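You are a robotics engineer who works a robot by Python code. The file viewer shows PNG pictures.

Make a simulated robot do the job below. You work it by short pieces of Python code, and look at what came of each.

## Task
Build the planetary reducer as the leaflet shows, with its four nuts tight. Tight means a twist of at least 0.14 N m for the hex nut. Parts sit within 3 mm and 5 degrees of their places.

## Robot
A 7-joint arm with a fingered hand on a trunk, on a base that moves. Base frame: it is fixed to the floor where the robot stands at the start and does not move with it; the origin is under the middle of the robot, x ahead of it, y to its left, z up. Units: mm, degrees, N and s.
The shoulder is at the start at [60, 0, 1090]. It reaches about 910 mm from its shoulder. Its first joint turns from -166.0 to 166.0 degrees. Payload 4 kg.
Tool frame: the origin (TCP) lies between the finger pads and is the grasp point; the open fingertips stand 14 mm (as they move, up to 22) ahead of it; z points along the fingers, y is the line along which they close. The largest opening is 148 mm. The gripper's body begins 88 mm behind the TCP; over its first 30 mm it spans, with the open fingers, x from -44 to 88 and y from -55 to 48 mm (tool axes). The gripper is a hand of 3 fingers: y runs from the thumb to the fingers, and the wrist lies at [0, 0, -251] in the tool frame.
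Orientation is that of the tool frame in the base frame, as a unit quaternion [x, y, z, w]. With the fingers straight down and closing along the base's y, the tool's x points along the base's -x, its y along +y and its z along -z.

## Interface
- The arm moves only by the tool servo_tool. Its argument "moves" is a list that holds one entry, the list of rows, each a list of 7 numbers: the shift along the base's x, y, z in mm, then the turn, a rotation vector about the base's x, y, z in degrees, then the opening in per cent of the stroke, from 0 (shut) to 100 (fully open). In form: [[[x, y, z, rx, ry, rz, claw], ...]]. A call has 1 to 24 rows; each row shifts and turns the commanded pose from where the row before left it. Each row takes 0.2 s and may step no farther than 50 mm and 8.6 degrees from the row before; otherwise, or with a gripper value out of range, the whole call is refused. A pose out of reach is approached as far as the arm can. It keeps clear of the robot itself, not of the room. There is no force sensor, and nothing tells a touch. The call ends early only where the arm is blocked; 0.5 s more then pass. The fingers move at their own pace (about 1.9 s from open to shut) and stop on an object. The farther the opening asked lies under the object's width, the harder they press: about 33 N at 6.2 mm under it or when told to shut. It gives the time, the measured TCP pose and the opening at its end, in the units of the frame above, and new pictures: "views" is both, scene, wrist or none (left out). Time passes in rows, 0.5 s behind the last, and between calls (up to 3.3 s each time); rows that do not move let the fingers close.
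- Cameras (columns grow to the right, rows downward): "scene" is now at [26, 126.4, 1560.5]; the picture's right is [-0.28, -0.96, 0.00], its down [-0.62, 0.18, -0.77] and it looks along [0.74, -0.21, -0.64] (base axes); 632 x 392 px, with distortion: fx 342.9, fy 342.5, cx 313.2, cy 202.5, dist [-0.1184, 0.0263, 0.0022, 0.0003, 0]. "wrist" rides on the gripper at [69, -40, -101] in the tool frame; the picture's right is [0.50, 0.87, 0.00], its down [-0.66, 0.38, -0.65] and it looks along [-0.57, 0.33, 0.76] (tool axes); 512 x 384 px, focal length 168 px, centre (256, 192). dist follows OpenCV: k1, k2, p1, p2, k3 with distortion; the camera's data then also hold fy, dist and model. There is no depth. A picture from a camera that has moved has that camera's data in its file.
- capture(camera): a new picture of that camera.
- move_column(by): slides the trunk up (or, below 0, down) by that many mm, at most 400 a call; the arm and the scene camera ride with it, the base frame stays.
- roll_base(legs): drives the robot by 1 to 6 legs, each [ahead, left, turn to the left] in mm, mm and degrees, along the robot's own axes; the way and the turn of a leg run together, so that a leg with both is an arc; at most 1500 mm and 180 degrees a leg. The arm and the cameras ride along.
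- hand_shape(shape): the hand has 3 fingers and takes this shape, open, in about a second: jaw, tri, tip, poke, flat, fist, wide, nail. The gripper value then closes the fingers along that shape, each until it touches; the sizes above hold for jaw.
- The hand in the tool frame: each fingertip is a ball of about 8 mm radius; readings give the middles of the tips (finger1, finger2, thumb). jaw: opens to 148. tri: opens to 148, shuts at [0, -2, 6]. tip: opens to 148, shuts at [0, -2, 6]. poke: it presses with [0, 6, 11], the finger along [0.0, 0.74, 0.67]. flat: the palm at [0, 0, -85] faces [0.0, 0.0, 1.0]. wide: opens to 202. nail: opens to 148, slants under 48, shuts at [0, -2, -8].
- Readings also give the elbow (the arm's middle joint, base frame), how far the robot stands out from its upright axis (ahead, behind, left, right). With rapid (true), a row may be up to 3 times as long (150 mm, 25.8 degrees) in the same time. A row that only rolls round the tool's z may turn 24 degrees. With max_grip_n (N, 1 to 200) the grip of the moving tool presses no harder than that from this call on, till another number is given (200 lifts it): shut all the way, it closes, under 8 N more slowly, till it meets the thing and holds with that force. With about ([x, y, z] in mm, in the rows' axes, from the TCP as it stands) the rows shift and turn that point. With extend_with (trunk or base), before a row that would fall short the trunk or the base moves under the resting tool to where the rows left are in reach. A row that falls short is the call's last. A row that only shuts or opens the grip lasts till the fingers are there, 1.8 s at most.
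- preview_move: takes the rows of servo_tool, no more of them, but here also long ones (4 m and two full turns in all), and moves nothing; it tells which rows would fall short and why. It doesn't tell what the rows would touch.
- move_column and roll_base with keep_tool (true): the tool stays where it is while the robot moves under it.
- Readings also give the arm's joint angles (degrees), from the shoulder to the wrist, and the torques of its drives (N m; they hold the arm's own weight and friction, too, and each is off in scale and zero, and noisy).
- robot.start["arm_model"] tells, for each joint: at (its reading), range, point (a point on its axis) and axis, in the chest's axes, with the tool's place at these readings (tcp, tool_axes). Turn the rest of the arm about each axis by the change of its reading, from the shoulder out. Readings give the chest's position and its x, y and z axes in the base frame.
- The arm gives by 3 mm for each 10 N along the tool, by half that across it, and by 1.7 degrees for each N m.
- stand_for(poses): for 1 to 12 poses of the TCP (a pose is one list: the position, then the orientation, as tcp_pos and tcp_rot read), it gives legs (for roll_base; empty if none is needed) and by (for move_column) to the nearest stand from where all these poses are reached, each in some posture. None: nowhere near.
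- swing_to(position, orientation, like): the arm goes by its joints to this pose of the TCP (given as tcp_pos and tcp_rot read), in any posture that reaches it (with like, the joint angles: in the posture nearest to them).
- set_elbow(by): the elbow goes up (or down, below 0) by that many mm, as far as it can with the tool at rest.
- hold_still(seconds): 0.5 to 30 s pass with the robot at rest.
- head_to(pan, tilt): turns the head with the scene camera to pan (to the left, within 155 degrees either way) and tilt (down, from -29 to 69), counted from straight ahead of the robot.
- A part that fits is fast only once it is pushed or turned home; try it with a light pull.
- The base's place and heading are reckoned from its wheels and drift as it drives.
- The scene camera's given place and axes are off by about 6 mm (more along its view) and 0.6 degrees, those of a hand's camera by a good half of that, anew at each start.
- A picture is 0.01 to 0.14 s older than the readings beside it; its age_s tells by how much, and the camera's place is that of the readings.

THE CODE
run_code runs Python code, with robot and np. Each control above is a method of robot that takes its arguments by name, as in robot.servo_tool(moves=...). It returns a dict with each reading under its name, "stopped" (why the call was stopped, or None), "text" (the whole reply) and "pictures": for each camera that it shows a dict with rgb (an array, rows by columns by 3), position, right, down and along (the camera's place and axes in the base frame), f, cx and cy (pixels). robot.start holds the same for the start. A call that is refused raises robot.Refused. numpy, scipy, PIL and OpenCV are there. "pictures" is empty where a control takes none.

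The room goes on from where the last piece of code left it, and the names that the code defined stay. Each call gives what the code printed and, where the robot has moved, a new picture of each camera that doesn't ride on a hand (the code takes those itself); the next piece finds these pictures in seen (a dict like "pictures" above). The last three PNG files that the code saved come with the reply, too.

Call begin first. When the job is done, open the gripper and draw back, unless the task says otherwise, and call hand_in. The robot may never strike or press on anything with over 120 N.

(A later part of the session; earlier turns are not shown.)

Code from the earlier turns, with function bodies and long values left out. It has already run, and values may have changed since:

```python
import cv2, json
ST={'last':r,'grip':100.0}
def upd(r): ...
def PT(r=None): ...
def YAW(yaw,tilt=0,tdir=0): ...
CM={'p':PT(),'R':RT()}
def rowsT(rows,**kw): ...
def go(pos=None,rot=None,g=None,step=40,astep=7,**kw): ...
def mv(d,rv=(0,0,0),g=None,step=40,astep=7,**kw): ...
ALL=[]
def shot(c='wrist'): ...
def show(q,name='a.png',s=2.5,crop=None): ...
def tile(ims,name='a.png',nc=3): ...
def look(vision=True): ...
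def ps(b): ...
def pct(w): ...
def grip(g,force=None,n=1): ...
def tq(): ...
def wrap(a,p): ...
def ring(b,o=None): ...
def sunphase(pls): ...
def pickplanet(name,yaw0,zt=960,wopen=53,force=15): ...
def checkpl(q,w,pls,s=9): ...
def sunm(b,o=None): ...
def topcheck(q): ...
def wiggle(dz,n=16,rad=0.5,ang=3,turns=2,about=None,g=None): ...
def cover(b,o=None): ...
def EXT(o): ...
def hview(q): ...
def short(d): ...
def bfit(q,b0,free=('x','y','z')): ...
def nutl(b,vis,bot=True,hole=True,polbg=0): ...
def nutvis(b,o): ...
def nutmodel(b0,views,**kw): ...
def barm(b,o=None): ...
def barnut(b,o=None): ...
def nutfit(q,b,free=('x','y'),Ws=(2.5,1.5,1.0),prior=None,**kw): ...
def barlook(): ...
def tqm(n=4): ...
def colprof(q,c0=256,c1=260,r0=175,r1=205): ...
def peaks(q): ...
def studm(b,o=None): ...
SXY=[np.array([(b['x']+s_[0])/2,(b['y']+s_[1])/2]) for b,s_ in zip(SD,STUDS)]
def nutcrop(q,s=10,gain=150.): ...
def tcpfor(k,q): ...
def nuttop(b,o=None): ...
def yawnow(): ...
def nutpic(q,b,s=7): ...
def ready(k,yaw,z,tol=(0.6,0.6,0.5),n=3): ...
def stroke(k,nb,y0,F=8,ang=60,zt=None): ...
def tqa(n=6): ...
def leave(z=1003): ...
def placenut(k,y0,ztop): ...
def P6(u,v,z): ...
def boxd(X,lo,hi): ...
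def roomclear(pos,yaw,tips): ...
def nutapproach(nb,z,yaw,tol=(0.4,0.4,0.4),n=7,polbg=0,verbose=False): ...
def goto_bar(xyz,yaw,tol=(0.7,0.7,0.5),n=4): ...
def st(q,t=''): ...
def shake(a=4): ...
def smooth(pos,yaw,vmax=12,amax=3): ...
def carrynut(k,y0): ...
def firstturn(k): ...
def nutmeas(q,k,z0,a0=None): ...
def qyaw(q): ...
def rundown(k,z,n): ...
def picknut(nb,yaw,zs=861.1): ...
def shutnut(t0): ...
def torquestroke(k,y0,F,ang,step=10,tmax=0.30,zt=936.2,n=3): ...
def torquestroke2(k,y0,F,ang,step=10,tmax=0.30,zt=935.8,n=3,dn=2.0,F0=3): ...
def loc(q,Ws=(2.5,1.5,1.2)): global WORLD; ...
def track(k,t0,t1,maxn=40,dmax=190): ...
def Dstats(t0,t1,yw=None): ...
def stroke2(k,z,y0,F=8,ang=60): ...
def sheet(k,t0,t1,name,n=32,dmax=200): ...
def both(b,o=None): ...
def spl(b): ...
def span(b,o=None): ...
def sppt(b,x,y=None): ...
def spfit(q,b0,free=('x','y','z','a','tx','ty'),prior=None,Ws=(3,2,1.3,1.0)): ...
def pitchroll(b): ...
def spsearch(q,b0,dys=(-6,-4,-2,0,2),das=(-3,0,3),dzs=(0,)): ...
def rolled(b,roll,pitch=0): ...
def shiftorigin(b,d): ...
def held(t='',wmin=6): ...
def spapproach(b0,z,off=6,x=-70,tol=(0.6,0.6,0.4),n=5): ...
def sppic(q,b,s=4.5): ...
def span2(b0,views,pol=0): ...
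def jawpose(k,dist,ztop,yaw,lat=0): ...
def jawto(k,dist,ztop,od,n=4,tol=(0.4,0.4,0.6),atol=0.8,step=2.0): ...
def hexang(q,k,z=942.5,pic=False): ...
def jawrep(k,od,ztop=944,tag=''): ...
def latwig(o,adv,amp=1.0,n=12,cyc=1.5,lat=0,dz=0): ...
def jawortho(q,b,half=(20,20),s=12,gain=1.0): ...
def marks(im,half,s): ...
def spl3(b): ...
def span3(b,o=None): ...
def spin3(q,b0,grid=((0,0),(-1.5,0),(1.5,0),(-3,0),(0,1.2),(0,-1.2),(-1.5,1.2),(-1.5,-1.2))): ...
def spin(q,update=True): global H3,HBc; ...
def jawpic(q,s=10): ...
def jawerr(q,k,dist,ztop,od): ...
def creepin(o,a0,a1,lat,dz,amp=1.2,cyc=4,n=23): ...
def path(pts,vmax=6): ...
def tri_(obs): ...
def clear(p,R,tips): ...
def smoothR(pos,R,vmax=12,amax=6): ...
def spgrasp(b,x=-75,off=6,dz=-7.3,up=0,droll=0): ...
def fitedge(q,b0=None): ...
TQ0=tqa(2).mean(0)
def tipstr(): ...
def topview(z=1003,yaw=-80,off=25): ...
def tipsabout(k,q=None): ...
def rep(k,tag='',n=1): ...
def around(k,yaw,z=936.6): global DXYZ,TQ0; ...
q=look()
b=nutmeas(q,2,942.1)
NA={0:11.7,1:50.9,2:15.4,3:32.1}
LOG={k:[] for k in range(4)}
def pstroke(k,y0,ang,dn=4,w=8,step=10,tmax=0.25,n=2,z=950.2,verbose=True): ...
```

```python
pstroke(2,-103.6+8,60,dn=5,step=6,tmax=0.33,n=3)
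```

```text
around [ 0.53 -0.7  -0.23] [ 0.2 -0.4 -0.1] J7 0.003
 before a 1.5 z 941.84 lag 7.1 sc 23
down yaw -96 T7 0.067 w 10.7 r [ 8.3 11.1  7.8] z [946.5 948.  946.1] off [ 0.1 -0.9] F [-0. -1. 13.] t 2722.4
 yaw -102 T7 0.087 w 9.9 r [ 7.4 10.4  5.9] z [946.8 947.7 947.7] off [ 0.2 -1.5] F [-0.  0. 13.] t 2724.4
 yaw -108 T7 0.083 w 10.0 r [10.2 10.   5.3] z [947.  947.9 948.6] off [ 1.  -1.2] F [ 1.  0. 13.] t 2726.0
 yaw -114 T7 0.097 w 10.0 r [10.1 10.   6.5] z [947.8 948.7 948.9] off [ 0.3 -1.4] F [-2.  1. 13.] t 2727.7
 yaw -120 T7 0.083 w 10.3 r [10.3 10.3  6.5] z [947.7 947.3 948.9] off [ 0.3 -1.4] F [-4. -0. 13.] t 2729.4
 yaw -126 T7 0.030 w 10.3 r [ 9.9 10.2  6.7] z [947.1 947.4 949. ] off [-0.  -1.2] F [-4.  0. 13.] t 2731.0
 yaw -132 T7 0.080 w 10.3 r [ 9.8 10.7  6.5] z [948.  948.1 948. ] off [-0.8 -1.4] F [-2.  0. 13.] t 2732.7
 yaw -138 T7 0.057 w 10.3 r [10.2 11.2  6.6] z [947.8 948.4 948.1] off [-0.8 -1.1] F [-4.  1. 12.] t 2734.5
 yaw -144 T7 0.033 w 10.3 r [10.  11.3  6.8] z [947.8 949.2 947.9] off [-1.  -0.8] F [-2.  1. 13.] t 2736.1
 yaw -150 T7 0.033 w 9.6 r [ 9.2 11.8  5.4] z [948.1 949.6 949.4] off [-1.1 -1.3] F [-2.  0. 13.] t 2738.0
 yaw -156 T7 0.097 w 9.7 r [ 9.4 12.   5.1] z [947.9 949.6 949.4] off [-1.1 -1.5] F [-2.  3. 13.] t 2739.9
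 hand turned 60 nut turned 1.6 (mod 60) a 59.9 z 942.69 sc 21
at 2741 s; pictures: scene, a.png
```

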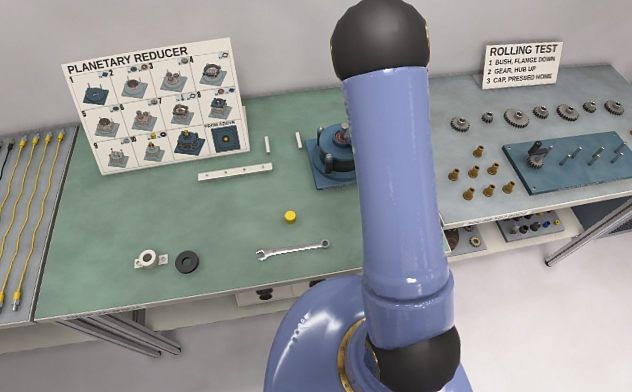

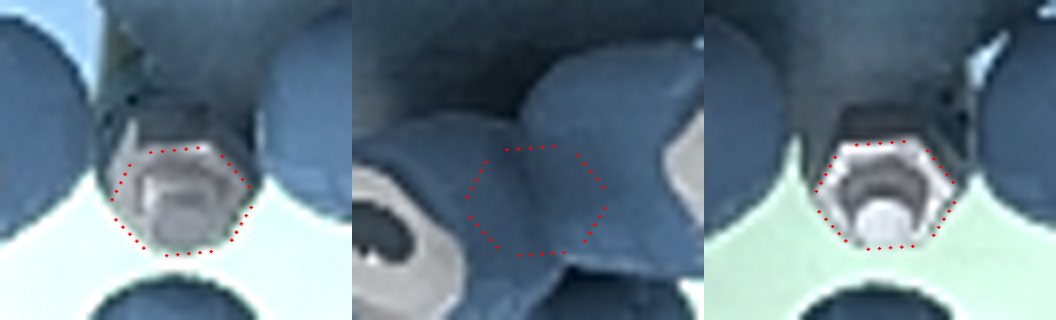

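```python
pstroke(2,-90-36+6*0-0+(-24)+60*0+0 if False else -90.0-0,30,dn=11,step=6,tmax=0.35,n=3) if False else None
y0=NA[2]+30-180   # flats under the fingers
y0=y0+60 if y0<-145 else y0
print(y0)
pstroke(2,y0,30,dn=11,step=6,tmax=0.35,n=3)
```

```text
-90.11407286306215
around [-0.1   0.23  0.58] [ 0.2 -0.2 -1.5] J7 0.007
 before a 0.9 z 941.90 lag 1.0 sc 28
down yaw -90 T7 0.013 w 10.2 r [8.5 9.1 5.4] z [946.7 947.2 946.5] off [-0.4 -0.3] F [ 1. -2. 23.] t 2750.2
 yaw -96 T7 0.090 w 10.5 r [8.6 9.1 5.2] z [946.6 947.1 946.4] off [-0.3 -0.3] F [ 0. -3. 24.] t 2752.0
 yaw -102 T7 0.090 w 10.5 r [8.7 9.5 5.1] z [946.6 946.3 946.4] off [-0.2 -0.4] F [-1. -2. 23.] t 2753.8
 yaw -108 T7 0.097 w 10.5 r [8.6 8.6 5.1] z [946.5 945.6 946.4] off [-0.3 -0.3] F [-2. -2. 23.] t 2755.5
 yaw -114 T7 0.110 w 10.6 r [8.6 8.2 5.2] z [946.6 945.9 946.4] off [-0.4 -0.3] F [-2. -1. 23.] t 2757.3
 yaw -120 T7 0.107 w 11.7 r [8.5 7.9 5.3] z [945.3 945.1 945.6] off [-0.3 -0. ] F [-4. -1. 23.] t 2759.0
 hand turned 30 nut turned 31.1 (mod 60) a 29.7 z 941.95 sc 21
at 2760 s; pictures: scene, a.png
```

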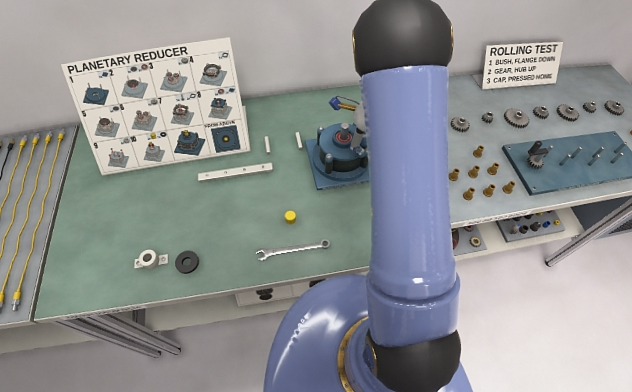

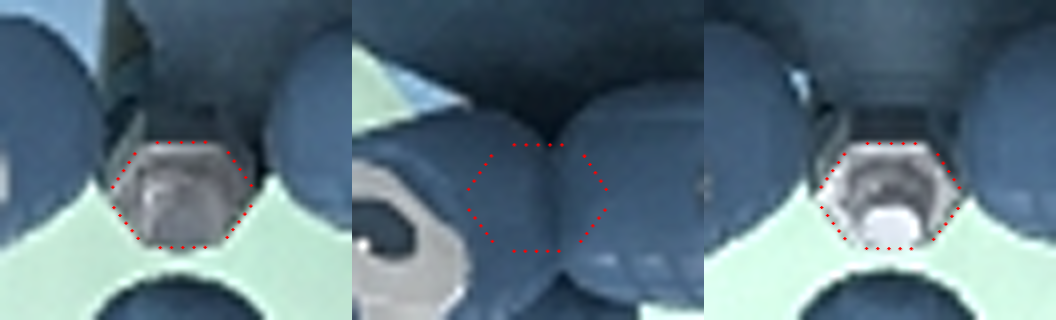

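```python
INW={k:[226.5,316.5,46.5,136.5][k] for k in range(4)}
def pickyaw(k,ang,near):
    "start yaw with the fingers on flats and 22 degrees or more off the inward line all through the stroke"
    c=[NA[k]+30+60*j for j in range(-6,4)];best=None
    for y in c:
        s=(y-INW[k])%120;room=s-22
        if s>102 or not -230<y<130: continue
        sc=min(room,ang)-0.02*abs(y-near)
        if best is None or sc>best[0]: best=(sc,y,min(room,ang))
    return best[1],best[2]
for i in range(2):
    y0,ang=pickyaw(2,45,-110);print('stroke',y0,ang)
    tm=pstroke(2,y0,ang,dn=11,step=9,tmax=0.33,n=2)
    if tm>0.18: break
```

```text
stroke -120.25893642383437 45
around [ 0.39  0.07 -0.37] [ 0.4  0.2 -1.4] J7 0.003
 before a 30.6 z 941.53 lag 0.8 sc 20
down yaw -120 T7 0.087 w 11.4 r [8.8 7.7 9.1] z [946.7 946.2 945.8] off [0.9 0.5] F [ 1. -3. 26.] t 2766.8
 yaw -129 T7 0.137 w 11.3 r [8.1 7.8 9.4] z [947.7 946.7 945.8] off [0.5 0.5] F [-1. -2. 27.] t 2768.0
 yaw -138 T7 0.157 w 11.6 r [9.6 8.5 8.2] z [947.5 946.6 945.4] off [ 0.7 -0.9] F [-2. -1. 27.] t 2769.4
 yaw -147 T7 0.127 w 10.4 r [9.6 8.4 6.4] z [946.3 945.5 946.7] off [ 0.6 -1.2] F [-0. -3. 27.] t 2770.7
 yaw -156 T7 0.127 w 11.0 r [10.  10.4  4.4] z [945.3 944.6 945.9] off [-0.5 -3.2] F [-3. -2. 26.] t 2772.1
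 yaw -165 T7 0.122 w 10.7 r [10.9 12.   4.9] z [945.1 944.9 946.1] off [-0.7 -2.7] F [-3. -2. 24.] t 2773.4
 hand turned 45 nut turned 14.6 (mod 60) a 15.9 z 942.38 sc 20
stroke -134.05154451330893 37.448455486691074
around [-0.32  0.01 -0.27] [ 0.7  0.9 -1.7] J7 0.020
 before a 16.2 z 942.19 lag 0.3 sc 22
down yaw -134 T7 0.120 w 11.2 r [9.3 8.4 8.6] z [945.8 945.2 946. ] off [ 1.  -0.1] F [-2. -2. 28.] t 2779.9
 yaw -143 T7 0.120 w 11.1 r [11.2  8.6  6.3] z [946.7 945.  946.2] off [ 2.  -1.6] F [-2. -3. 26.] t 2781.3
 yaw -152 T7 0.145 w 11.1 r [11.1  9.1  6.4] z [946.5 945.4 946.2] off [ 1.5 -1.7] F [-2. -1. 25.] t 2782.6
 yaw -161 T7 0.165 w 11.4 r [9.6 9.  7.3] z [947.1 945.4 946.7] off [ 0.2 -0.6] F [-2.  0. 26.] t 2783.9
 yaw -170 T7 0.080 w 11.4 r [ 9.1 10.5  6.7] z [946.4 946.6 947.1] off [-1.5 -0.8] F [-4.  1. 26.] t 2785.2
 hand turned 36 nut turned 5.2 (mod 60) a 11.0 z 942.20 sc 23
at 2786 s; pictures: scene, a.png
```

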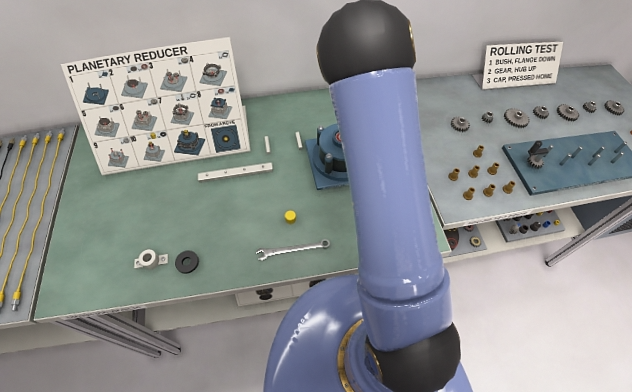

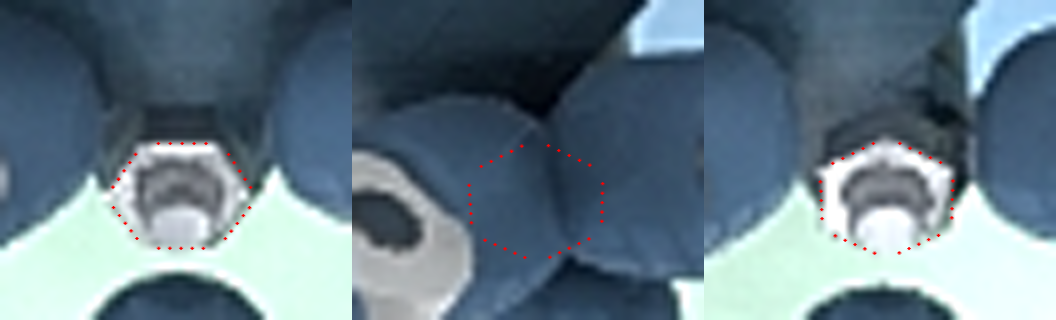

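```python
y0,ang=pickyaw(2,24,-110);print('stroke',y0,ang)
tm=pstroke(2,y0,ang,dn=20,step=6,tmax=0.36,n=3)
```

```text
stroke -139.01233810108187 24
around [-0.36  0.13 -0.14] [ 0.4  0.2 -1.9] J7 0.013
 before a 11.8 z 942.48 lag 0.8 sc 20
down yaw -139 T7 -0.103 w 10.7 r [8.9 9.2 6.4] z [944.  943.9 944.7] off [-0.2 -0.6] F [-1.  0. 43.] t 2793.9
 yaw -145 T7 0.200 w 11.7 r [8.  9.4 6.3] z [943.8 943.7 944.5] off [-0.4 -0.8] F [-1. -3. 44.] t 2795.8
 yaw -151 T7 0.213 w 11.7 r [8.  9.6 6.1] z [943.9 943.8 944.6] off [-0.5 -1. ] F [-4.  0. 41.] t 2797.5
 yaw -157 T7 0.170 w 11.7 r [8.  9.6 6. ] z [943.7 943.7 944.5] off [-0.6 -1. ] F [-4. -2. 41.] t 2799.1
 yaw -163 T7 0.213 w 11.7 r [8.7 9.9 4.9] z [944.6 944.6 945.4] off [-0.7 -2.1] F [-3. -1. 41.] t 2800.8
 hand turned 24 nut turned 21.0 (mod 60) a 50.7 z 942.77 sc 21
at 2802 s; pictures: scene, a.png
```

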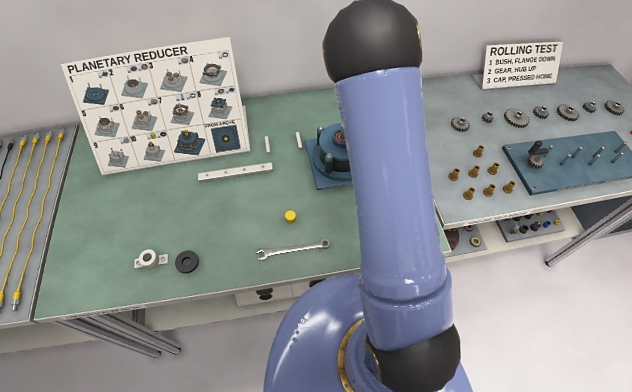

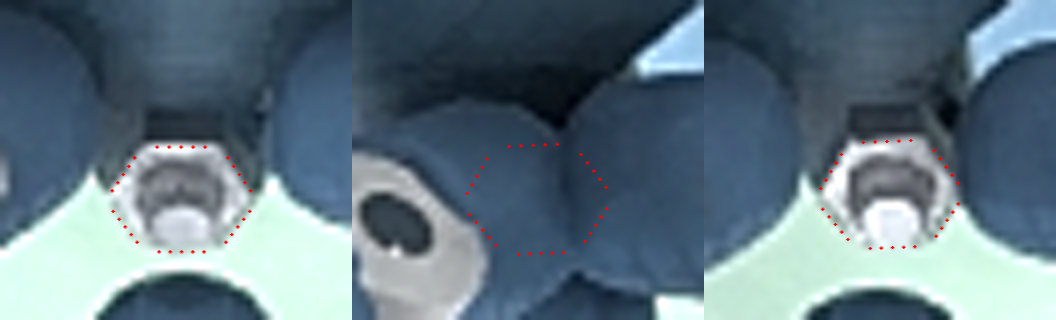

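```python
ims=[];last=None
for x in ALL:
    r=x['r']
    if x['cam']!='wrist' or not 1700<r['clock']<2440 or r['clock']==last: continue
    p=x['tool'][0] if 'tool' in x else x['tcp'];d=[np.hypot(p[0]-s[0],p[1]-s[1]) for s in SXY];k=int(np.argmin(d))
    if d[k]<8 and p[2]<945 and (abs(r['joint torques'][6])>0.12 or r['clock'] in (1747.9,1997.4,2077.4,2019.7,2084.6)):
        last=r['clock'];t=np.array(r['fingertips']);Xw=p+t@x['tool'][1].T
        print(k,r['clock'],'z %.1f'%p[2],'yaw %.0f'%qyaw(x),'w',r['gripper_width'],'T',r['joint torques'],np.hypot(*(Xw[:,:2]-SXY[k]).T).round(1),Xw[:,2].round(1))
        im=cv2.resize(x['rgb'][150:240,200:312],None,fx=4.5,fy=4.5,interpolation=cv2.INTER_CUBIC);cv2.putText(im,'%d'%r['clock'],(3,18),cv2.FONT_HERSHEY_SIMPLEX,0.6,(255,255,0),2);ims.append(im)
tile(ims[:12],'a.png',3)
```

```text
3 1747.9 z 937.2 yaw -74 w 9.9 T [-0.74, -13.36, -0.59, -3.0, 0.11, 0.71, 0.05] [12.9 12.1 10.8] [946.3 946.6 946.5]
3 1759.6 z 937.2 yaw -24 w 5.0 T [-2.1, -15.24, 1.93, -4.69, 1.06, 0.09, 0.38] [11.5 12.3 10.9] [944.4 944.4 944.7]
0 1997.4 z 936.5 yaw -104 w 7.1 T [-2.4, -15.88, 0.83, -5.61, 0.71, 0.06, 0.03] [12.1 11.8 10.3] [944.1 944.4 945.7]
0 2019.7 z 940.6 yaw -103 w 0.1 T [-0.81, -9.34, -0.66, -0.71, 0.08, 0.93, 0.05] [8.5 9.1 7.7] [949.4 947.2 948.6]
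0 2077.4 z 935.7 yaw -90 w 6.1 T [-0.63, -13.45, -1.03, -4.3, 0.06, -0.32, 0.01] [11.5 12.1 11.7] [943.1 943.2 944.2]
0 2084.6 z 936.9 yaw -104 w 14.1 T [-0.33, -12.06, -0.73, -3.22, 0.13, 0.18, -0.04] [11.7 13.3 11.3] [947.8 947.  948.1]
at 2802 s; pictures: a.png
```

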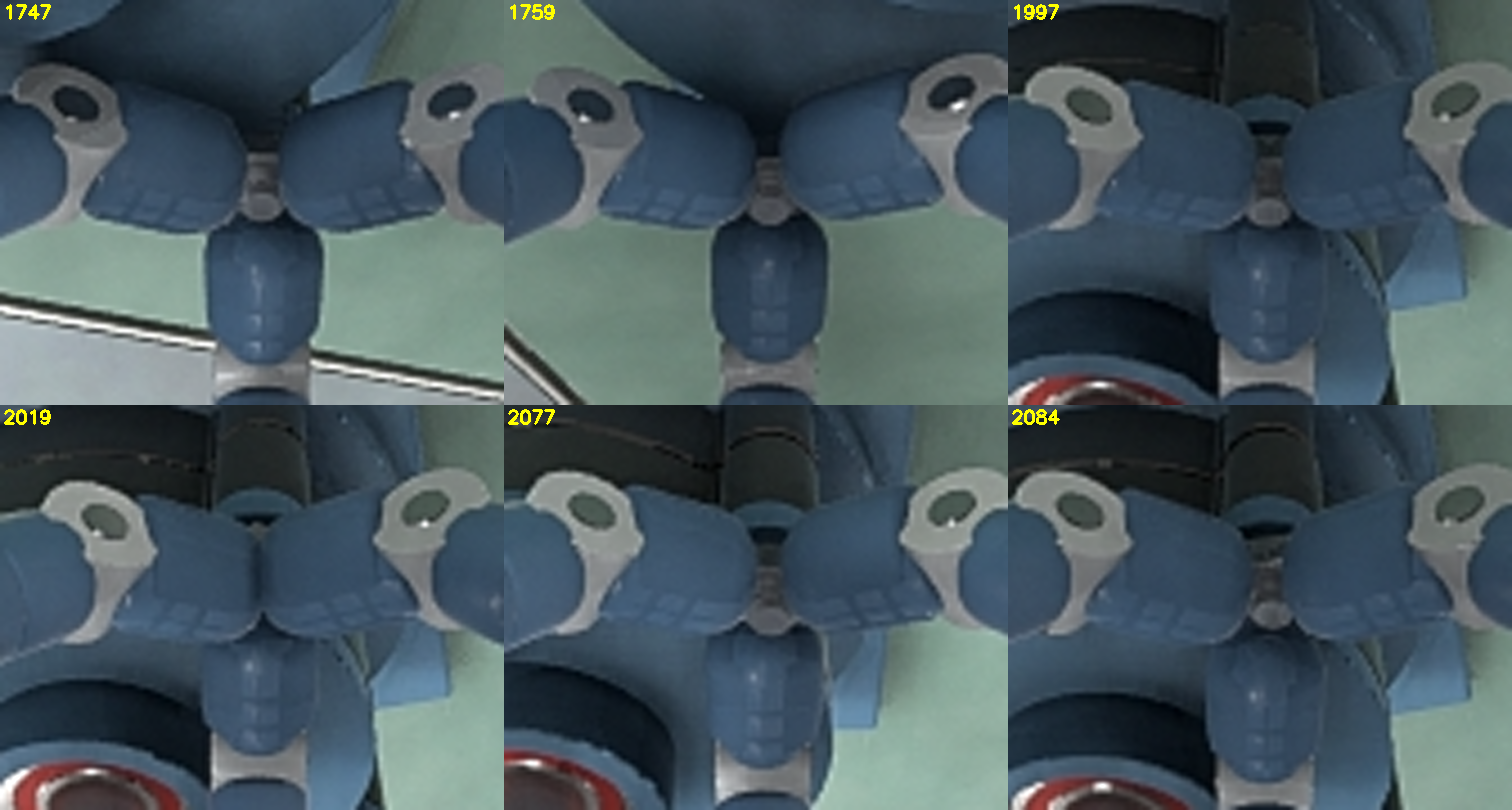

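```python
smooth([*SXY[2],1030],-126,vmax=15)
upd(robot.hand_shape(shape='nail'));ST['grip']=100;grip(pct(20),200,1)
def nstroke(k,y0,ang,F=10,w=0,step=5,tmax=0.36,n=2,z=937.3,dn=0):
    q=around(k,y0,z);b=nutmeas(q,k,942.0,(NA[k],));a0=b['a'];print(' before a %.1f z %.2f lag %.1f sc %.0f'%(a0%60,b['z'],wrap(a0+30-y0,60),b['sc']))
    rowsT([[0,0,0,0,0,0,pct(w) if w else 0]]*2,max_grip_n=F);t7,r,zz=rep(k,'shut')
    if dn: mv([0,0,-dn],step=1);rep(k,'down')
    y=y0;tm=0
    while y>y0-ang+0.5 and r.mean()>9.8:
        d=min(step,y-(y0-ang));mv([0,0,0],[0,0,-d],astep=5);y-=d;t7,r,zz=rep(k,n=n);tm=max(tm,t7);LOG[k].append((ST['last']['clock'],y,t7,ST['last']['gripper_width']))
        if t7>tmax or (tm>0.17 and t7<0.6*tm): break
    qh=shot()
    rowsT([[0,0,dn,0,0,0,pct(20)],[0,0,1,0,0,0,pct(20)]],max_grip_n=200);q2=look();b=nutmeas(q2,k,942.0,(a0-(y0-y),a0-(y0-y)+15,a0-(y0-y)+30,a0-(y0-y)+45))
    print(' hand turned %.0f nut turned %.1f (mod 60) a %.1f z %.2f sc %.0f'%(y0-y,(a0-b['a']+10)%60-10,b['a']%60,b['z'],b['sc']));NA[k]=b['a']%60
    tile([nutpic(q,dict(b,a=a0),8),nutpic(qh,b,8),nutpic(q2,b,8)],'a.png',3);return tm
y0=NA[2]+30-180;print(y0,(y0-INW[2])%120)
smooth([*SXY[2],950],y0-4,vmax=15)
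nstroke(2,y0-4,30,F=8)
```

```text
grip 19.8 [[13.1, 7.7, -8.8], [-13.9, 8.0, -8.6], [-0.4, -17.6, -9.0]]
-99.27402581908429 94.22597418091573
around [-0.34 -0.49  0.41] [-0.8  0.3 -0.8] J7 0.017
 before a 50.3 z 942.14 lag 3.6 sc 24
shut yaw -103 T7 -0.007 w 9.0 r [11.4 11.9 13.9] z [945.9 945.3 946.8] off [-1.   1.5] F [2. 0. 1.] t 2816.0
 yaw -108 T7 0.033 w 7.9 r [11.8 12.8 12.2] z [946.5 946.1 946.4] off [-1.3  0.7] F [ 2. -1.  2.] t 2817.2
 yaw -113 T7 0.093 w 8.3 r [10.7 12.  12.8] z [945.8 946.2 947.1] off [-1.2  0.6] F [ 1. -1.  1.] t 2818.4
 yaw -118 T7 0.108 w 8.7 r [10.1 13.4 12.8] z [946.5 946.3 947.2] off [-0.9  0.8] F [ 3. -2.  1.] t 2819.5
 yaw -123 T7 0.063 w 8.8 r [12.4 13.4 12.9] z [946.5 946.4 947.3] off [-1.  1.] F [ 3. -3.  0.] t 2820.6
 yaw -128 T7 0.043 w 8.8 r [11.6 14.  11.9] z [947.3 945.9 946.9] off [-0.7  0.1] F [ 1. -1.  1.] t 2821.7
 yaw -133 T7 0.063 w 8.8 r [11.  14.1 11.8] z [946.5 945.9 946.8] off [-0.7 -0. ] F [ 3. -0.  3.] t 2822.8
 hand turned 30 nut turned 2.9 (mod 60) a 47.4 z 941.97 sc 16
at 2824 s; pictures: scene, a.png
```

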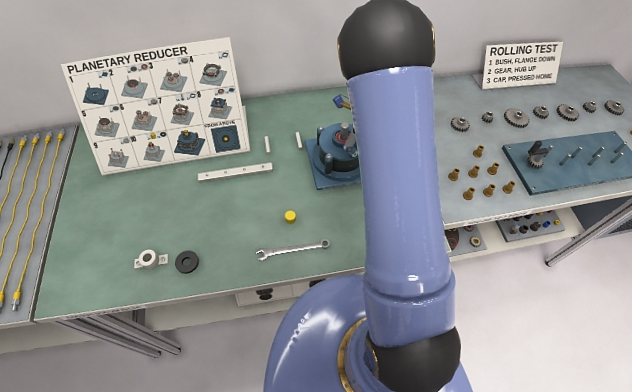

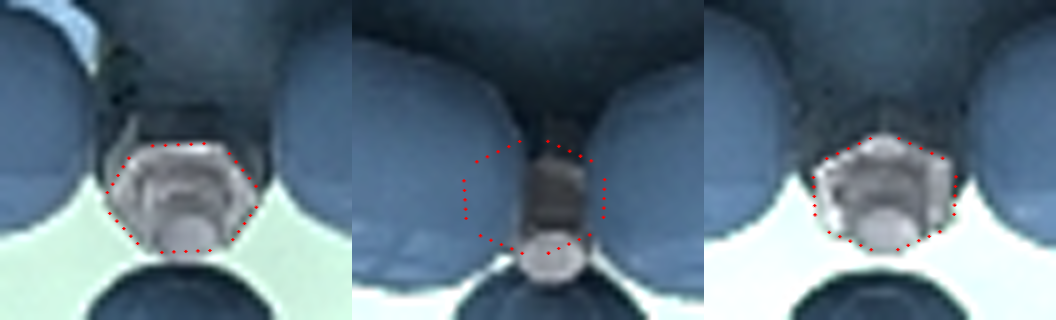

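```python
y0=NA[2]+30-180
nstroke(2,y0-3,40,F=22,z=937.3)
```

```text
around [-0.74 -0.9   0.49] [ 0.2 -0.2 -0.9] J7 0.017
 before a 50.4 z 942.12 lag 6.0 sc 24
shut yaw -106 T7 -0.017 w 9.2 r [11.9 11.8 13.6] z [946.2 946.  947.2] off [-0.2  1.6] F [ 1. -0.  2.] t 2829.8
 yaw -111 T7 0.078 w 7.9 r [11.8 12.7 13.7] z [946.8 946.1 946.3] off [-0.7  1.5] F [-0.  2.  4.] t 2831.1
 yaw -116 T7 0.163 w 7.7 r [11.5 12.3 12.6] z [946.8 946.1 946.1] off [-1.  1.] F [-1.  1.  4.] t 2832.3
 yaw -121 T7 0.253 w 7.5 r [11.2 13.  12.4] z [946.3 946.4 945.7] off [-1.  1.] F [-0.  1.  3.] t 2833.3
 yaw -126 T7 0.228 w 7.5 r [11.3 13.  13.3] z [946.4 946.5 946.6] off [-0.7  1.1] F [-0.  1.  4.] t 2834.4
 yaw -131 T7 0.163 w 7.3 r [11.7 13.5 12.4] z [945.9 946.1 946.2] off [-0.5  0.2] F [ 0. -0.  2.] t 2835.5
 yaw -136 T7 0.088 w 7.2 r [11.8 14.  12.2] z [946.9 946.2 946.1] off [-0.5  0.1] F [3. 1. 3.] t 2836.7
 hand turned 30 nut turned -0.1 (mod 60) a 50.5 z 941.79 sc 21
at 2838 s; pictures: scene, a.png
```

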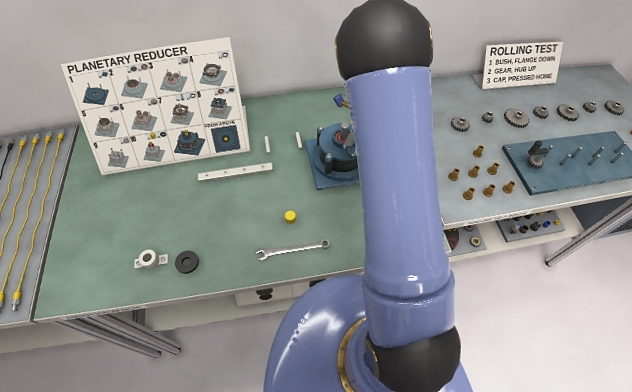

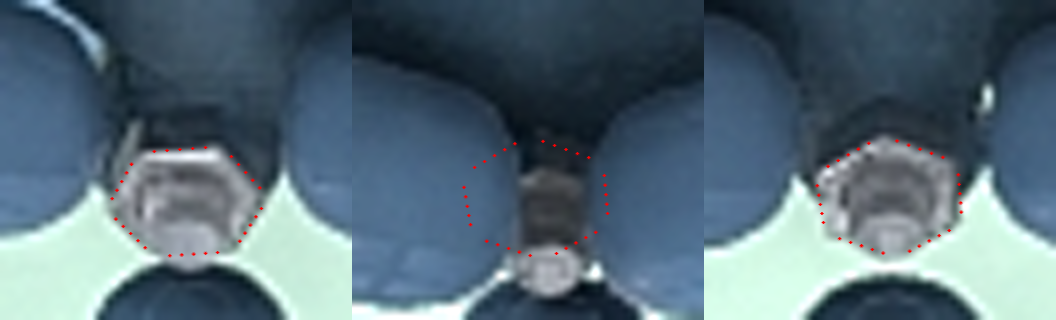

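```python
y0=NA[2]+30-180
nstroke(2,y0-5,25,F=32,z=937.3,tmax=0.45,step=4,n=3)
```

```text
around [ 0.37  0.36 -0.58] [ 0.1 -0.4 -0.8] J7 0.003
 before a 48.8 z 942.05 lag 3.2 sc 22
shut yaw -104 T7 0.047 w 7.8 r [12.5 11.8 11.4] z [945.7 946.4 946.2] off [-0.3 -0.4] F [ 1. -1.  1.] t 2843.0
 yaw -108 T7 0.160 w 6.9 r [12.4 11.9 10.4] z [945.9 946.5 946.4] off [-0.4 -0.4] F [-1. -1.  1.] t 2844.8
 yaw -112 T7 0.227 w 6.3 r [11.7 11.8 10.2] z [946.3 946.6 946.5] off [-0.1 -0.3] F [-1.  0.  1.] t 2846.5
 yaw -116 T7 0.300 w 5.7 r [ 9.9 12.1 11.9] z [946.7 947.  946.9] off [-2.6 -0.2] F [-1. -1.  1.] t 2847.9
 yaw -120 T7 0.317 w 5.4 r [ 9.5 12.4 11.6] z [947.1 947.2 947.1] off [-2.6 -0.4] F [1. 3. 1.] t 2849.4
 yaw -124 T7 0.357 w 5.4 r [10.2 13.3 11.6] z [946.  946.8 947.2] off [-2.6 -0.2] F [-1.  1.  2.] t 2850.9
 yaw -128 T7 0.363 w 5.5 r [10.2 13.4 11.4] z [946.3 947.  947.4] off [-2.6 -0.2] F [0. 3. 3.] t 2852.5
 yaw -129 T7 0.023 w 3.9 r [9.8 9.1 7.2] z [951.  949.7 949. ] off [ 0.4 -0.9] F [2. 2. 5.] t 2854.1
 hand turned 25 nut turned 1.8 (mod 60) a 47.0 z 942.04 sc 16
at 2856 s; pictures: scene, a.png
```

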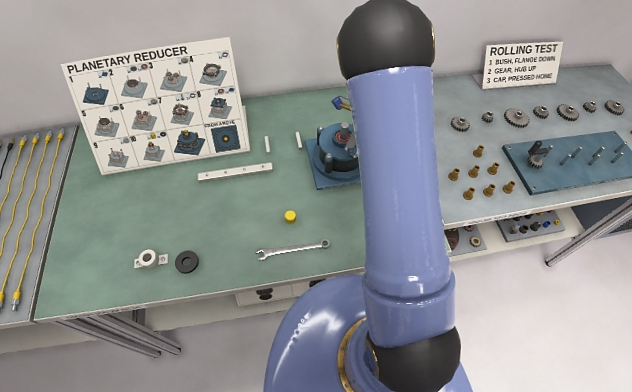

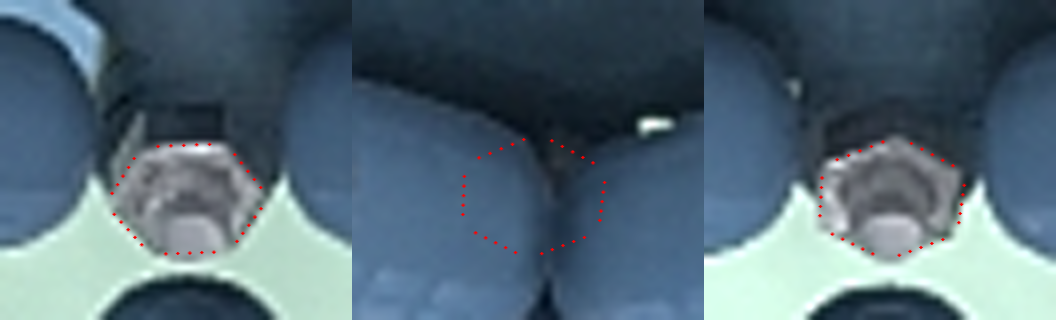

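```python
def pickyaw2(k,near,want=45):
    best=None
    for j in range(-6,4):
        for lag in range(0,18):
            y=NA[k]+30+60*j-lag;s=(y-INW[k])%120
            if not(26<s<=93.5) or not -200<y<110: continue
            room=s-26;sc=min(room+lag,want+3)-0.5*abs(lag-3)-0.02*abs(y-near)
            if best is None or sc>best[0]: best=(sc,y,min(room,want))
    return best[1],best[2]
def hop(k,yaw,z=1003):
    go([CM['p'][0],CM['p'][1],z],step=16);smooth([*SXY[k],z],yaw,vmax=30);q=look(True);go([*SXY[k],948],YAW(yaw),step=14)
y0,ang=pickyaw2(1,-110);print(y0,ang)
hop(1,y0);tm=nstroke(1,y0,ang,F=26,z=937.2,tmax=0.28,step=5,n=2)
```

```text
-102.1 35.39999999999998
around [-0.29 -0.13  0.09] [ 0.6  0.1 -0.7] J7 0.010
 before a 4.5 z 941.98 lag 16.6 sc 22
shut yaw -102 T7 -0.010 w 8.0 r [13.9 11.5 12.5] z [947.9 947.2 946.6] off [0.1 0.9] F [-1.  0.  2.] t 2865.1
 yaw -107 T7 0.075 w 7.9 r [13.8 11.4 12.7] z [947.9 947.2 946.6] off [0.1 1. ] F [-0.  1.  3.] t 2866.3
 yaw -112 T7 0.020 w 5.3 r [11.4 11.2 11.4] z [947.2 946.7 947.1] off [-0.2  1.4] F [3. 0. 1.] t 2867.6
 yaw -117 T7 0.035 w 5.3 r [12.8 11.  10.2] z [946.2 945.7 946.1] off [1.4 0.8] F [0. 1. 3.] t 2868.7
 yaw -122 T7 0.040 w 5.2 r [12.8 11.  10.2] z [946.2 945.7 946.1] off [1.4 0.7] F [2. 0. 1.] t 2869.7
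 yaw -127 T7 0.175 w 5.2 r [12.7 11.4 10.4] z [946.2 946.5 946.1] off [1.4 0.7] F [1. 1. 3.] t 2870.7
 yaw -132 T7 0.215 w 5.0 r [13.1 10.8 10.4] z [946.2 946.8 946.3] off [1.1 0.6] F [-1.  0.  4.] t 2871.7
 yaw -137 T7 0.235 w 5.0 r [11.7 12.3 11.2] z [947.  947.  946.5] off [-1.   0.9] F [-1.  1.  4.] t 2872.8
 hand turned 35 nut turned 38.1 (mod 60) a 26.4 z 942.05 sc 19
at 2874 s; pictures: scene, a.png
```

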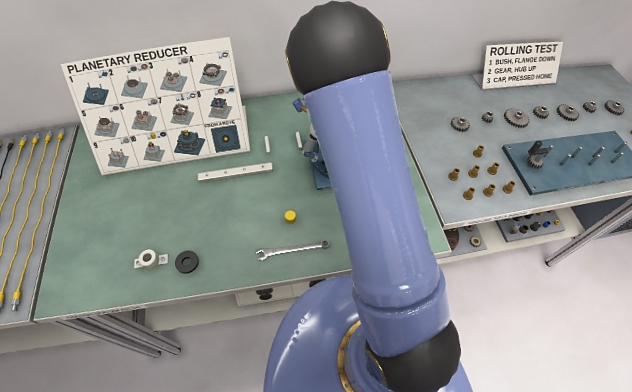

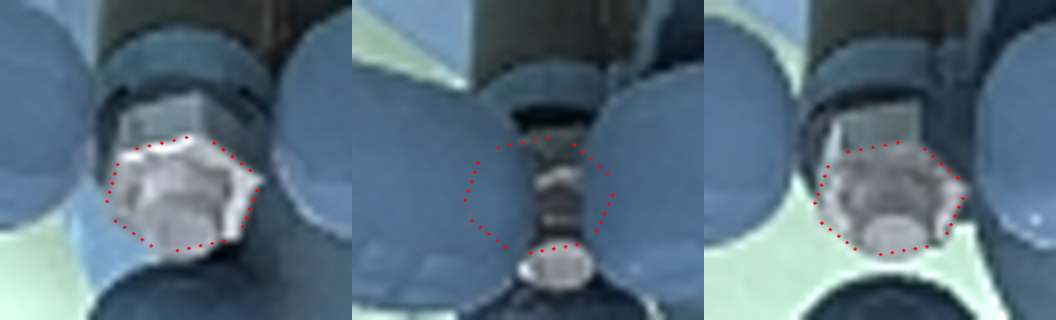

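```python
def probe(k,y0,steps,F=24,z=937.2,n=3,tlim=0.3):
    q=around(k,y0,z);b=nutmeas(q,k,942.0,(NA[k],));a0=b['a'];print(' before a %.1f z %.2f lag %.1f sc %.0f'%(a0%60,b['z'],wrap(a0+30-y0,60),b['sc']))
    rowsT([[0,0,0,0,0,0,0]]*2,max_grip_n=F);t7,r,zz=rep(k,'shut',n=2)
    for d in steps:
        mv([0,0,0],[0,0,d],astep=5);t7,r,zz=rep(k,n=n)
        if r.mean()<9.8 or abs(t7)>tlim: break
    rowsT([[0,0,0,0,0,0,pct(20)],[0,0,1,0,0,0,pct(20)]],max_grip_n=200);q2=look();b=nutmeas(q2,k,942.0,(a0-15,a0,a0+15,a0+30))
    print(' nut a %.1f -> %.1f z %.2f sc %.0f'%(a0%60,b['a']%60,b['z'],b['sc']));NA[k]=b['a']%60
    tile([nutpic(q,dict(b,a=a0),8),nutpic(q2,b,8)],'a.png',3)
probe(1,-124,[3,3,3,3,3],tlim=0.16)
```

```text
around [-0.59  0.01  0.11] [ 0.3 -0.8 -1.3] J7 0.013
 before a 26.2 z 941.93 lag 0.2 sc 24
shut yaw -124 T7 -0.023 w 4.2 r [11.2 11.2 11. ] z [944.6 944.3 944.4] off [ 0.4 -0.1] F [ 0. -0.  0.] t 2880.2
 yaw -121 T7 -0.050 w 4.1 r [11.3 11.2 10.9] z [944.6 944.2 944.4] off [ 0.5 -0.1] F [1. 3. 1.] t 2881.8
 yaw -118 T7 -0.047 w 4.1 r [11.2 11.3 10.9] z [944.6 944.2 944.5] off [ 0.4 -0.1] F [1. 2. 1.] t 2883.4
 yaw -115 T7 -0.040 w 4.2 r [11.2 11.2 10.9] z [944.6 944.2 944.5] off [0.4 0. ] F [ 1. -0.  0.] t 2885.0
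 yaw -112 T7 -0.037 w 4.1 r [11.1 12.  10.1] z [944.  943.7 944. ] off [ 0.6 -0.8] F [0. 0. 1.] t 2886.6
 yaw -109 T7 -0.003 w 4.1 r [11.1 12.  10.1] z [944.  943.7 944. ] off [ 0.6 -0.8] F [-0. -1.  1.] t 2888.0
 nut a 26.2 -> 44.2 z 942.23 sc 24
at 2890 s; pictures: scene, a.png
```

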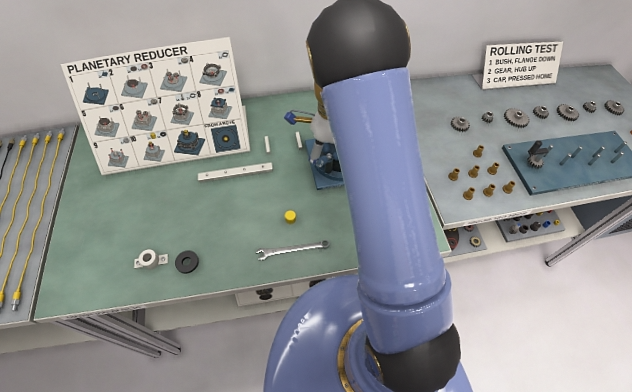

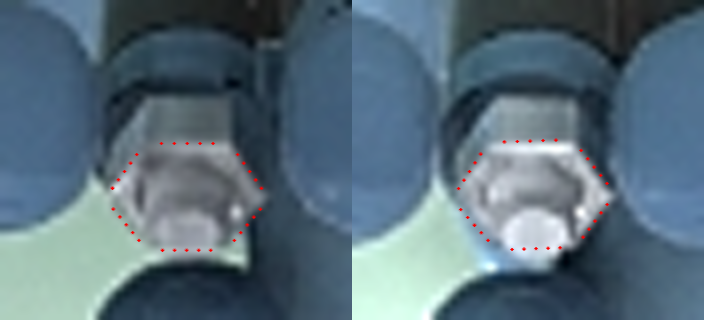

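```python
STOP={1:26.3,2:47.5,3:18.0}
def around(k,yaw,z=937.2,nt=2):
    global DXYZ,TQ0
    q,e=ready(k,yaw,z,tol=(0.7,0.7,0.55),n=3);DXYZ=CM['p']-PT();TQ0=np.vstack([tq(),tqa(nt-1)]).mean(0) if nt>1 else tq();TQ0[6]=0.008;print('around',e.round(2),'t',ST['last']['clock']);return q
def nstroke(k,y0,ang,F=28,step=5,tmax=0.30,n=2,z=937.2,first=None,wopen=17):
    q=around(k,y0,z);b=nutmeas(q,k,942.0,(NA[k],NA[k]+15));a0=b['a'];print(' before a %.1f z %.2f lag %.1f sc %.0f'%(a0%60,b['z'],wrap(a0+30-y0,60),b['sc']))
    rowsT([[0,0,0,0,0,0,0]]*2,max_grip_n=F);t7,r,zz=rep(k,'shut')
    y=y0;tm=0
    while y>y0-ang+0.5 and r.mean()>9.8:
        d=min(first or step,y-(y0-ang));first=None;mv([0,0,0],[0,0,-d],astep=5);y-=d;t7,r,zz=rep(k,n=n);tm=max(tm,t7);LOG[k].append((ST['last']['clock'],y,t7,ST['last']['gripper_width']))
        if t7>tmax or (tm>0.2 and t7<0.7*tm): break
    qh=shot()
    rowsT([[0,0,0,0,0,0,pct(wopen)],[0,0,1,0,0,0,pct(wopen)]],max_grip_n=200);q2=look();b=nutmeas(q2,k,942.0,(a0-(y0-y),a0-(y0-y)+15,a0-(y0-y)+30,a0-(y0-y)+45))
    print(' nut %d: hand turned %.0f nut turned %.1f (mod 60) a %.1f z %.2f sc %.0f peak %.2f t %.0f'%(k,y0-y,(a0-b['a']+10)%60-10,b['a']%60,b['z'],b['sc'],tm,ST['last']['clock']));NA[k]=b['a']%60
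    PICS.append(np.hstack([nutpic(q,dict(b,a=a0),6),nutpic(q2,b,6)]));tile(PICS[-6:],'a.png',3);return tm
PICS=[]
tm=nstroke(1,-108.8,32,first=12,step=4)
def hop(k,yaw,z=1003):
    go([CM['p'][0],CM['p'][1],z],step=16,g=ST['grip']);ST['grip']=pct(20);smooth([*SXY[k],z],yaw,vmax=30);q=look(True);go([*SXY[k],948],YAW(yaw),step=14);return q
NA[3]=32.1
y0,ang=pickyaw2(3,-120);print(y0,ang)
q=hop(3,y0);a,s,c=hexang(q,3,942.1);print('top view',a,s)
q=look();b=nutmeas(q,3,942.0);print(ps(b),b['sc']);NA[3]=b['a']%60;print(pickyaw2(3,y0))
```

```text
around [-0.1   0.65  0.29] t 2891.6
 before a 43.0 z 942.34 lag 1.8 sc 22
shut yaw -109 T7 0.042 w 5.7 r [12.5 12.2 10.6] z [945.8 945.  944.9] off [-0.  -0.6] F [-1. -0.  2.] t 2892.9
 yaw -121 T7 0.052 w 5.3 r [13.4 11.7 10.2] z [944.3 943.5 943.4] off [ 0.8 -0.6] F [-4.  0.  2.] t 2894.4
 yaw -125 T7 0.052 w 5.0 r [13.3 11.6 10.4] z [944.4 943.5 943.4] off [ 0.7 -0.5] F [-1. -2.  2.] t 2895.4
 yaw -129 T7 0.327 w 5.0 r [13.2 11.8 11.2] z [944.6 943.7 944.4] off [ 0.6 -0.7] F [-3.  0.  1.] t 2896.4
 nut 1: hand turned 20 nut turned 13.4 (mod 60) a 29.5 z 942.23 sc 12 peak 0.33 t 2898
-130.9 45
top view 30.40995313726617 13.959103885865343
xyz 866.72 -347.95 942.94 tilt 0.00 0.00 a 28.80 21.506814292362662
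(np.float64(-130.2034521763198), 45)
at 2902 s; pictures: scene, a.png
```

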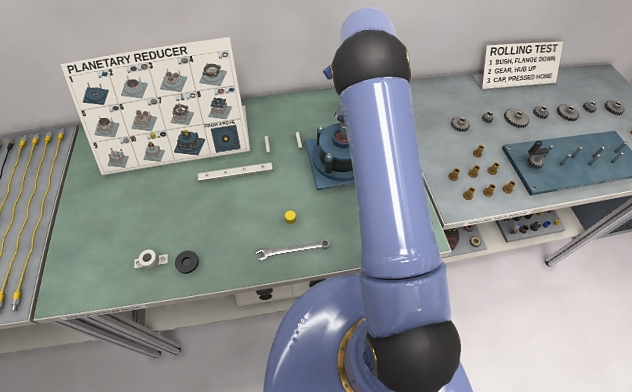

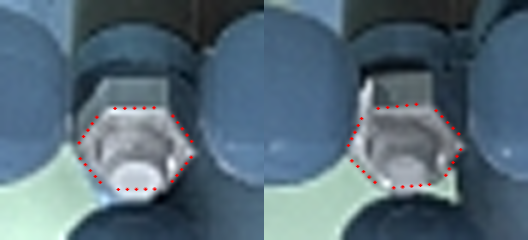

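```python
tm=nstroke(3,-128,40,first=6,step=4,z=937.5)
print('---')
y0,ang=pickyaw2(0,-120);print(y0,ang)
if tm>0.25:
    q=hop(0,y0);a,s,c=hexang(q,0,942.1);print('top view',a,s)
    q=look();b=nutmeas(q,0,942.0);print(ps(b),b['sc']);NA[0]=b['a']%60;print(pickyaw2(0,y0))
```

```text
around [-0.22 -0.57  0.09] t 2904.2
 before a 31.6 z 942.95 lag 9.6 sc 25
shut yaw -128 T7 0.012 w 7.5 r [10.8 12.  12.1] z [945.8 946.  945.9] off [-0.3  0.6] F [-3. -1.  0.] t 2905.8
 yaw -134 T7 -0.013 w 6.9 r [10.9 12.  11.9] z [946.1 946.2 946.1] off [-0.2  0.5] F [-2. -0. -1.] t 2907.2
 yaw -138 T7 0.197 w 6.5 r [12.  12.3  8.9] z [947.8 947.4 948.7] off [ 0.4 -1.2] F [-2.  2.  2.] t 2908.4
 yaw -142 T7 0.202 w 5.3 r [12.9 12.   7.6] z [946.8 948.  950. ] off [ 0.8 -1.3] F [-4.  0.  2.] t 2909.5
 yaw -146 T7 0.232 w 5.4 r [12.8 12.   7.7] z [946.9 948.1 950. ] off [ 0.6 -1.2] F [-6.  0.  4.] t 2910.4
 yaw -150 T7 0.207 w 5.2 r [13.9 12.1  7.8] z [947.8 948.3 950.2] off [ 0.4 -1.2] F [-5.  1.  4.] t 2911.6
 yaw -154 T7 0.232 w 5.6 r [13.9 10.8  7.8] z [947.1 948.5 950.2] off [ 0.5 -1.2] F [-6.  1.  3.] t 2912.7
 yaw -158 T7 0.262 w 5.4 r [14.1 11.2  7.8] z [947.2 947.9 950.4] off [ 0.6 -1.2] F [-6.  1.  4.] t 2913.9
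 yaw -162 T7 0.247 w 5.4 r [12.4 13.5  7.6] z [945.5 945.2 949.1] off [-1.4 -1.1] F [-3.  1.  4.] t 2915.1
 yaw -166 T7 0.192 w 5.4 r [13.4 13.9  7.2] z [946.3 947.  949.3] off [-1.7 -1.4] F [-2.  1.  4.] t 2916.4
 yaw -168 T7 0.142 w 4.3 r [ 8.8 10.2  8.1] z [950.3 948.4 949.1] off [-0.4 -0.7] F [-3.  2.  5.] t 2917.6
 nut 3: hand turned 40 nut turned 15.6 (mod 60) a 16.0 z 942.74 sc 18 peak 0.26 t 2919
---
-81.3 26.19999999999999
top view 25.54520883026517 11.190571812160924
xyz 864.09 -251.67 942.10 tilt 0.00 0.00 a 25.78 20.713071335257208
(np.float64(-67.21791083802117), np.float64(40.28208916197883))
at 2927 s; pictures: scene, a.png
```

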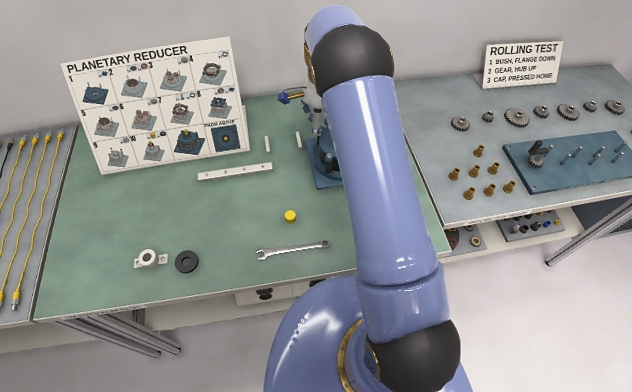

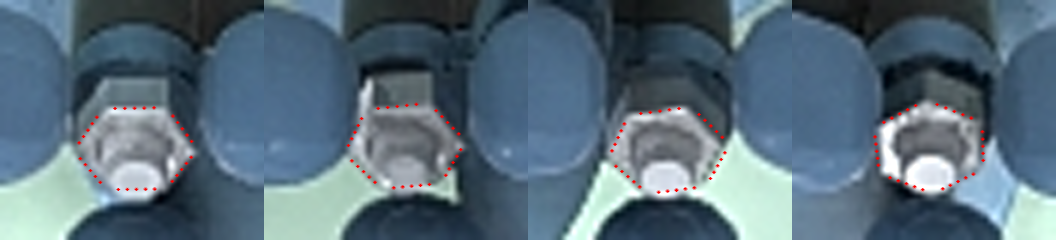

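```python
for i in range(4):
    y0,ang=pickyaw2(0,-80);print('stroke',y0,ang)
    go(None,None,g=pct(20))
    tm=nstroke(0,y0,ang,F=24,step=8,z=937.1,tmax=0.27)
    if tm>0.18: break
```

```text
stroke -67.21791083802117 40.28208916197883
around [-0.2   0.17  0.37] t 2929.3
 before a 26.6 z 941.72 lag 3.8 sc 20
shut yaw -67 T7 0.062 w 6.6 r [11.  10.6 12.1] z [946.4 946.  947.8] off [-0.9  0.9] F [-1.  0.  2.] t 2930.6
 yaw -75 T7 0.197 w 5.6 r [10.7 11.6  9.2] z [946.7 944.7 948.2] off [-1.   0.8] F [ 0. -0.  3.] t 2931.9
 yaw -83 T7 0.182 w 5.5 r [11.6 11.9  9.5] z [946.9 944.6 948.4] off [-1.3  0.5] F [-1.  1.  5.] t 2933.2
 yaw -91 T7 0.222 w 5.5 r [10.4 11.5  9.4] z [946.1 945.  948.5] off [-1.3  0.5] F [-1. -0.  5.] t 2934.6
 yaw -99 T7 0.202 w 5.4 r [11.2 15.   8.1] z [946.5 946.6 949.3] off [-1.3 -1.8] F [2. 0. 5.] t 2936.0
 yaw -107 T7 0.132 w 5.5 r [12.  14.4  7.5] z [947.9 947.6 949.6] off [-1.1 -2.2] F [1. 0. 6.] t 2937.4
 nut 0: hand turned 40 nut turned 5.5 (mod 60) a 21.1 z 942.53 sc 22 peak 0.22 t 2939
at 2939 s; pictures: scene, a.png
```

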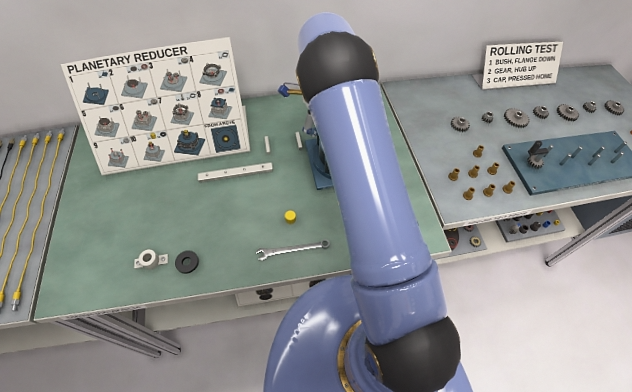

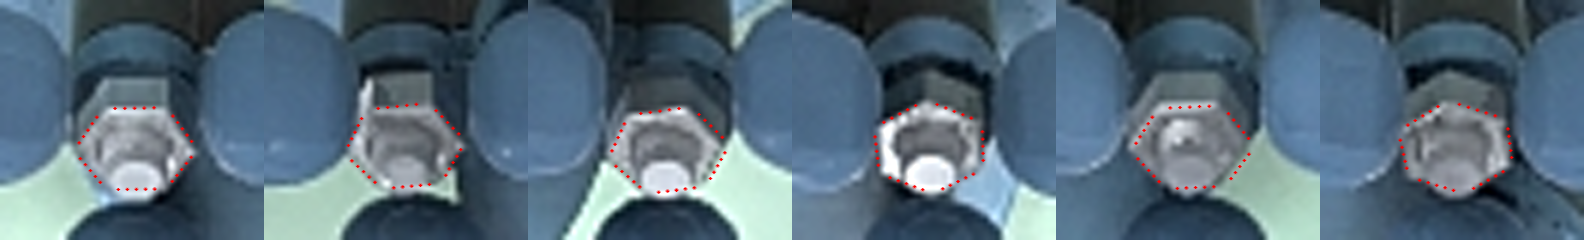

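```python
y0,ang=pickyaw2(0,-80);print('stroke',y0,ang)
go(None,None,g=pct(20))
tm=nstroke(0,y0,min(ang,28),F=28,step=4,z=936.3,tmax=0.33)
```

```text
stroke -71.8533411365915 35.646658863408504
around [0.19 0.31 0.38] t 2942.9
 before a 20.8 z 942.01 lag 2.7 sc 22
shut yaw -72 T7 0.092 w 4.8 r [10.7 11.2 12.5] z [943.1 943.  944. ] off [-1.9  0.8] F [1. 1. 2.] t 2944.2
 yaw -76 T7 0.142 w 4.8 r [10.6 11.3 12.5] z [943.1 943.  944. ] off [-1.9  0.8] F [-0.  1.  1.] t 2945.3
 yaw -80 T7 0.147 w 4.6 r [10.5 11.3 12.6] z [943.2 943.1 944.2] off [-2.   0.9] F [-0. -1.  1.] t 2946.3
 yaw -84 T7 0.017 w 3.4 r [ 8.2  8.3 10.2] z [949.1 947.7 947.4] off [-0.2  1.9] F [ 1.  3. 12.] t 2947.5
 nut 0: hand turned 12 nut turned 11.3 (mod 60) a 9.5 z 942.27 sc 24 peak 0.15 t 2949
at 2949 s; pictures: scene, a.png
```

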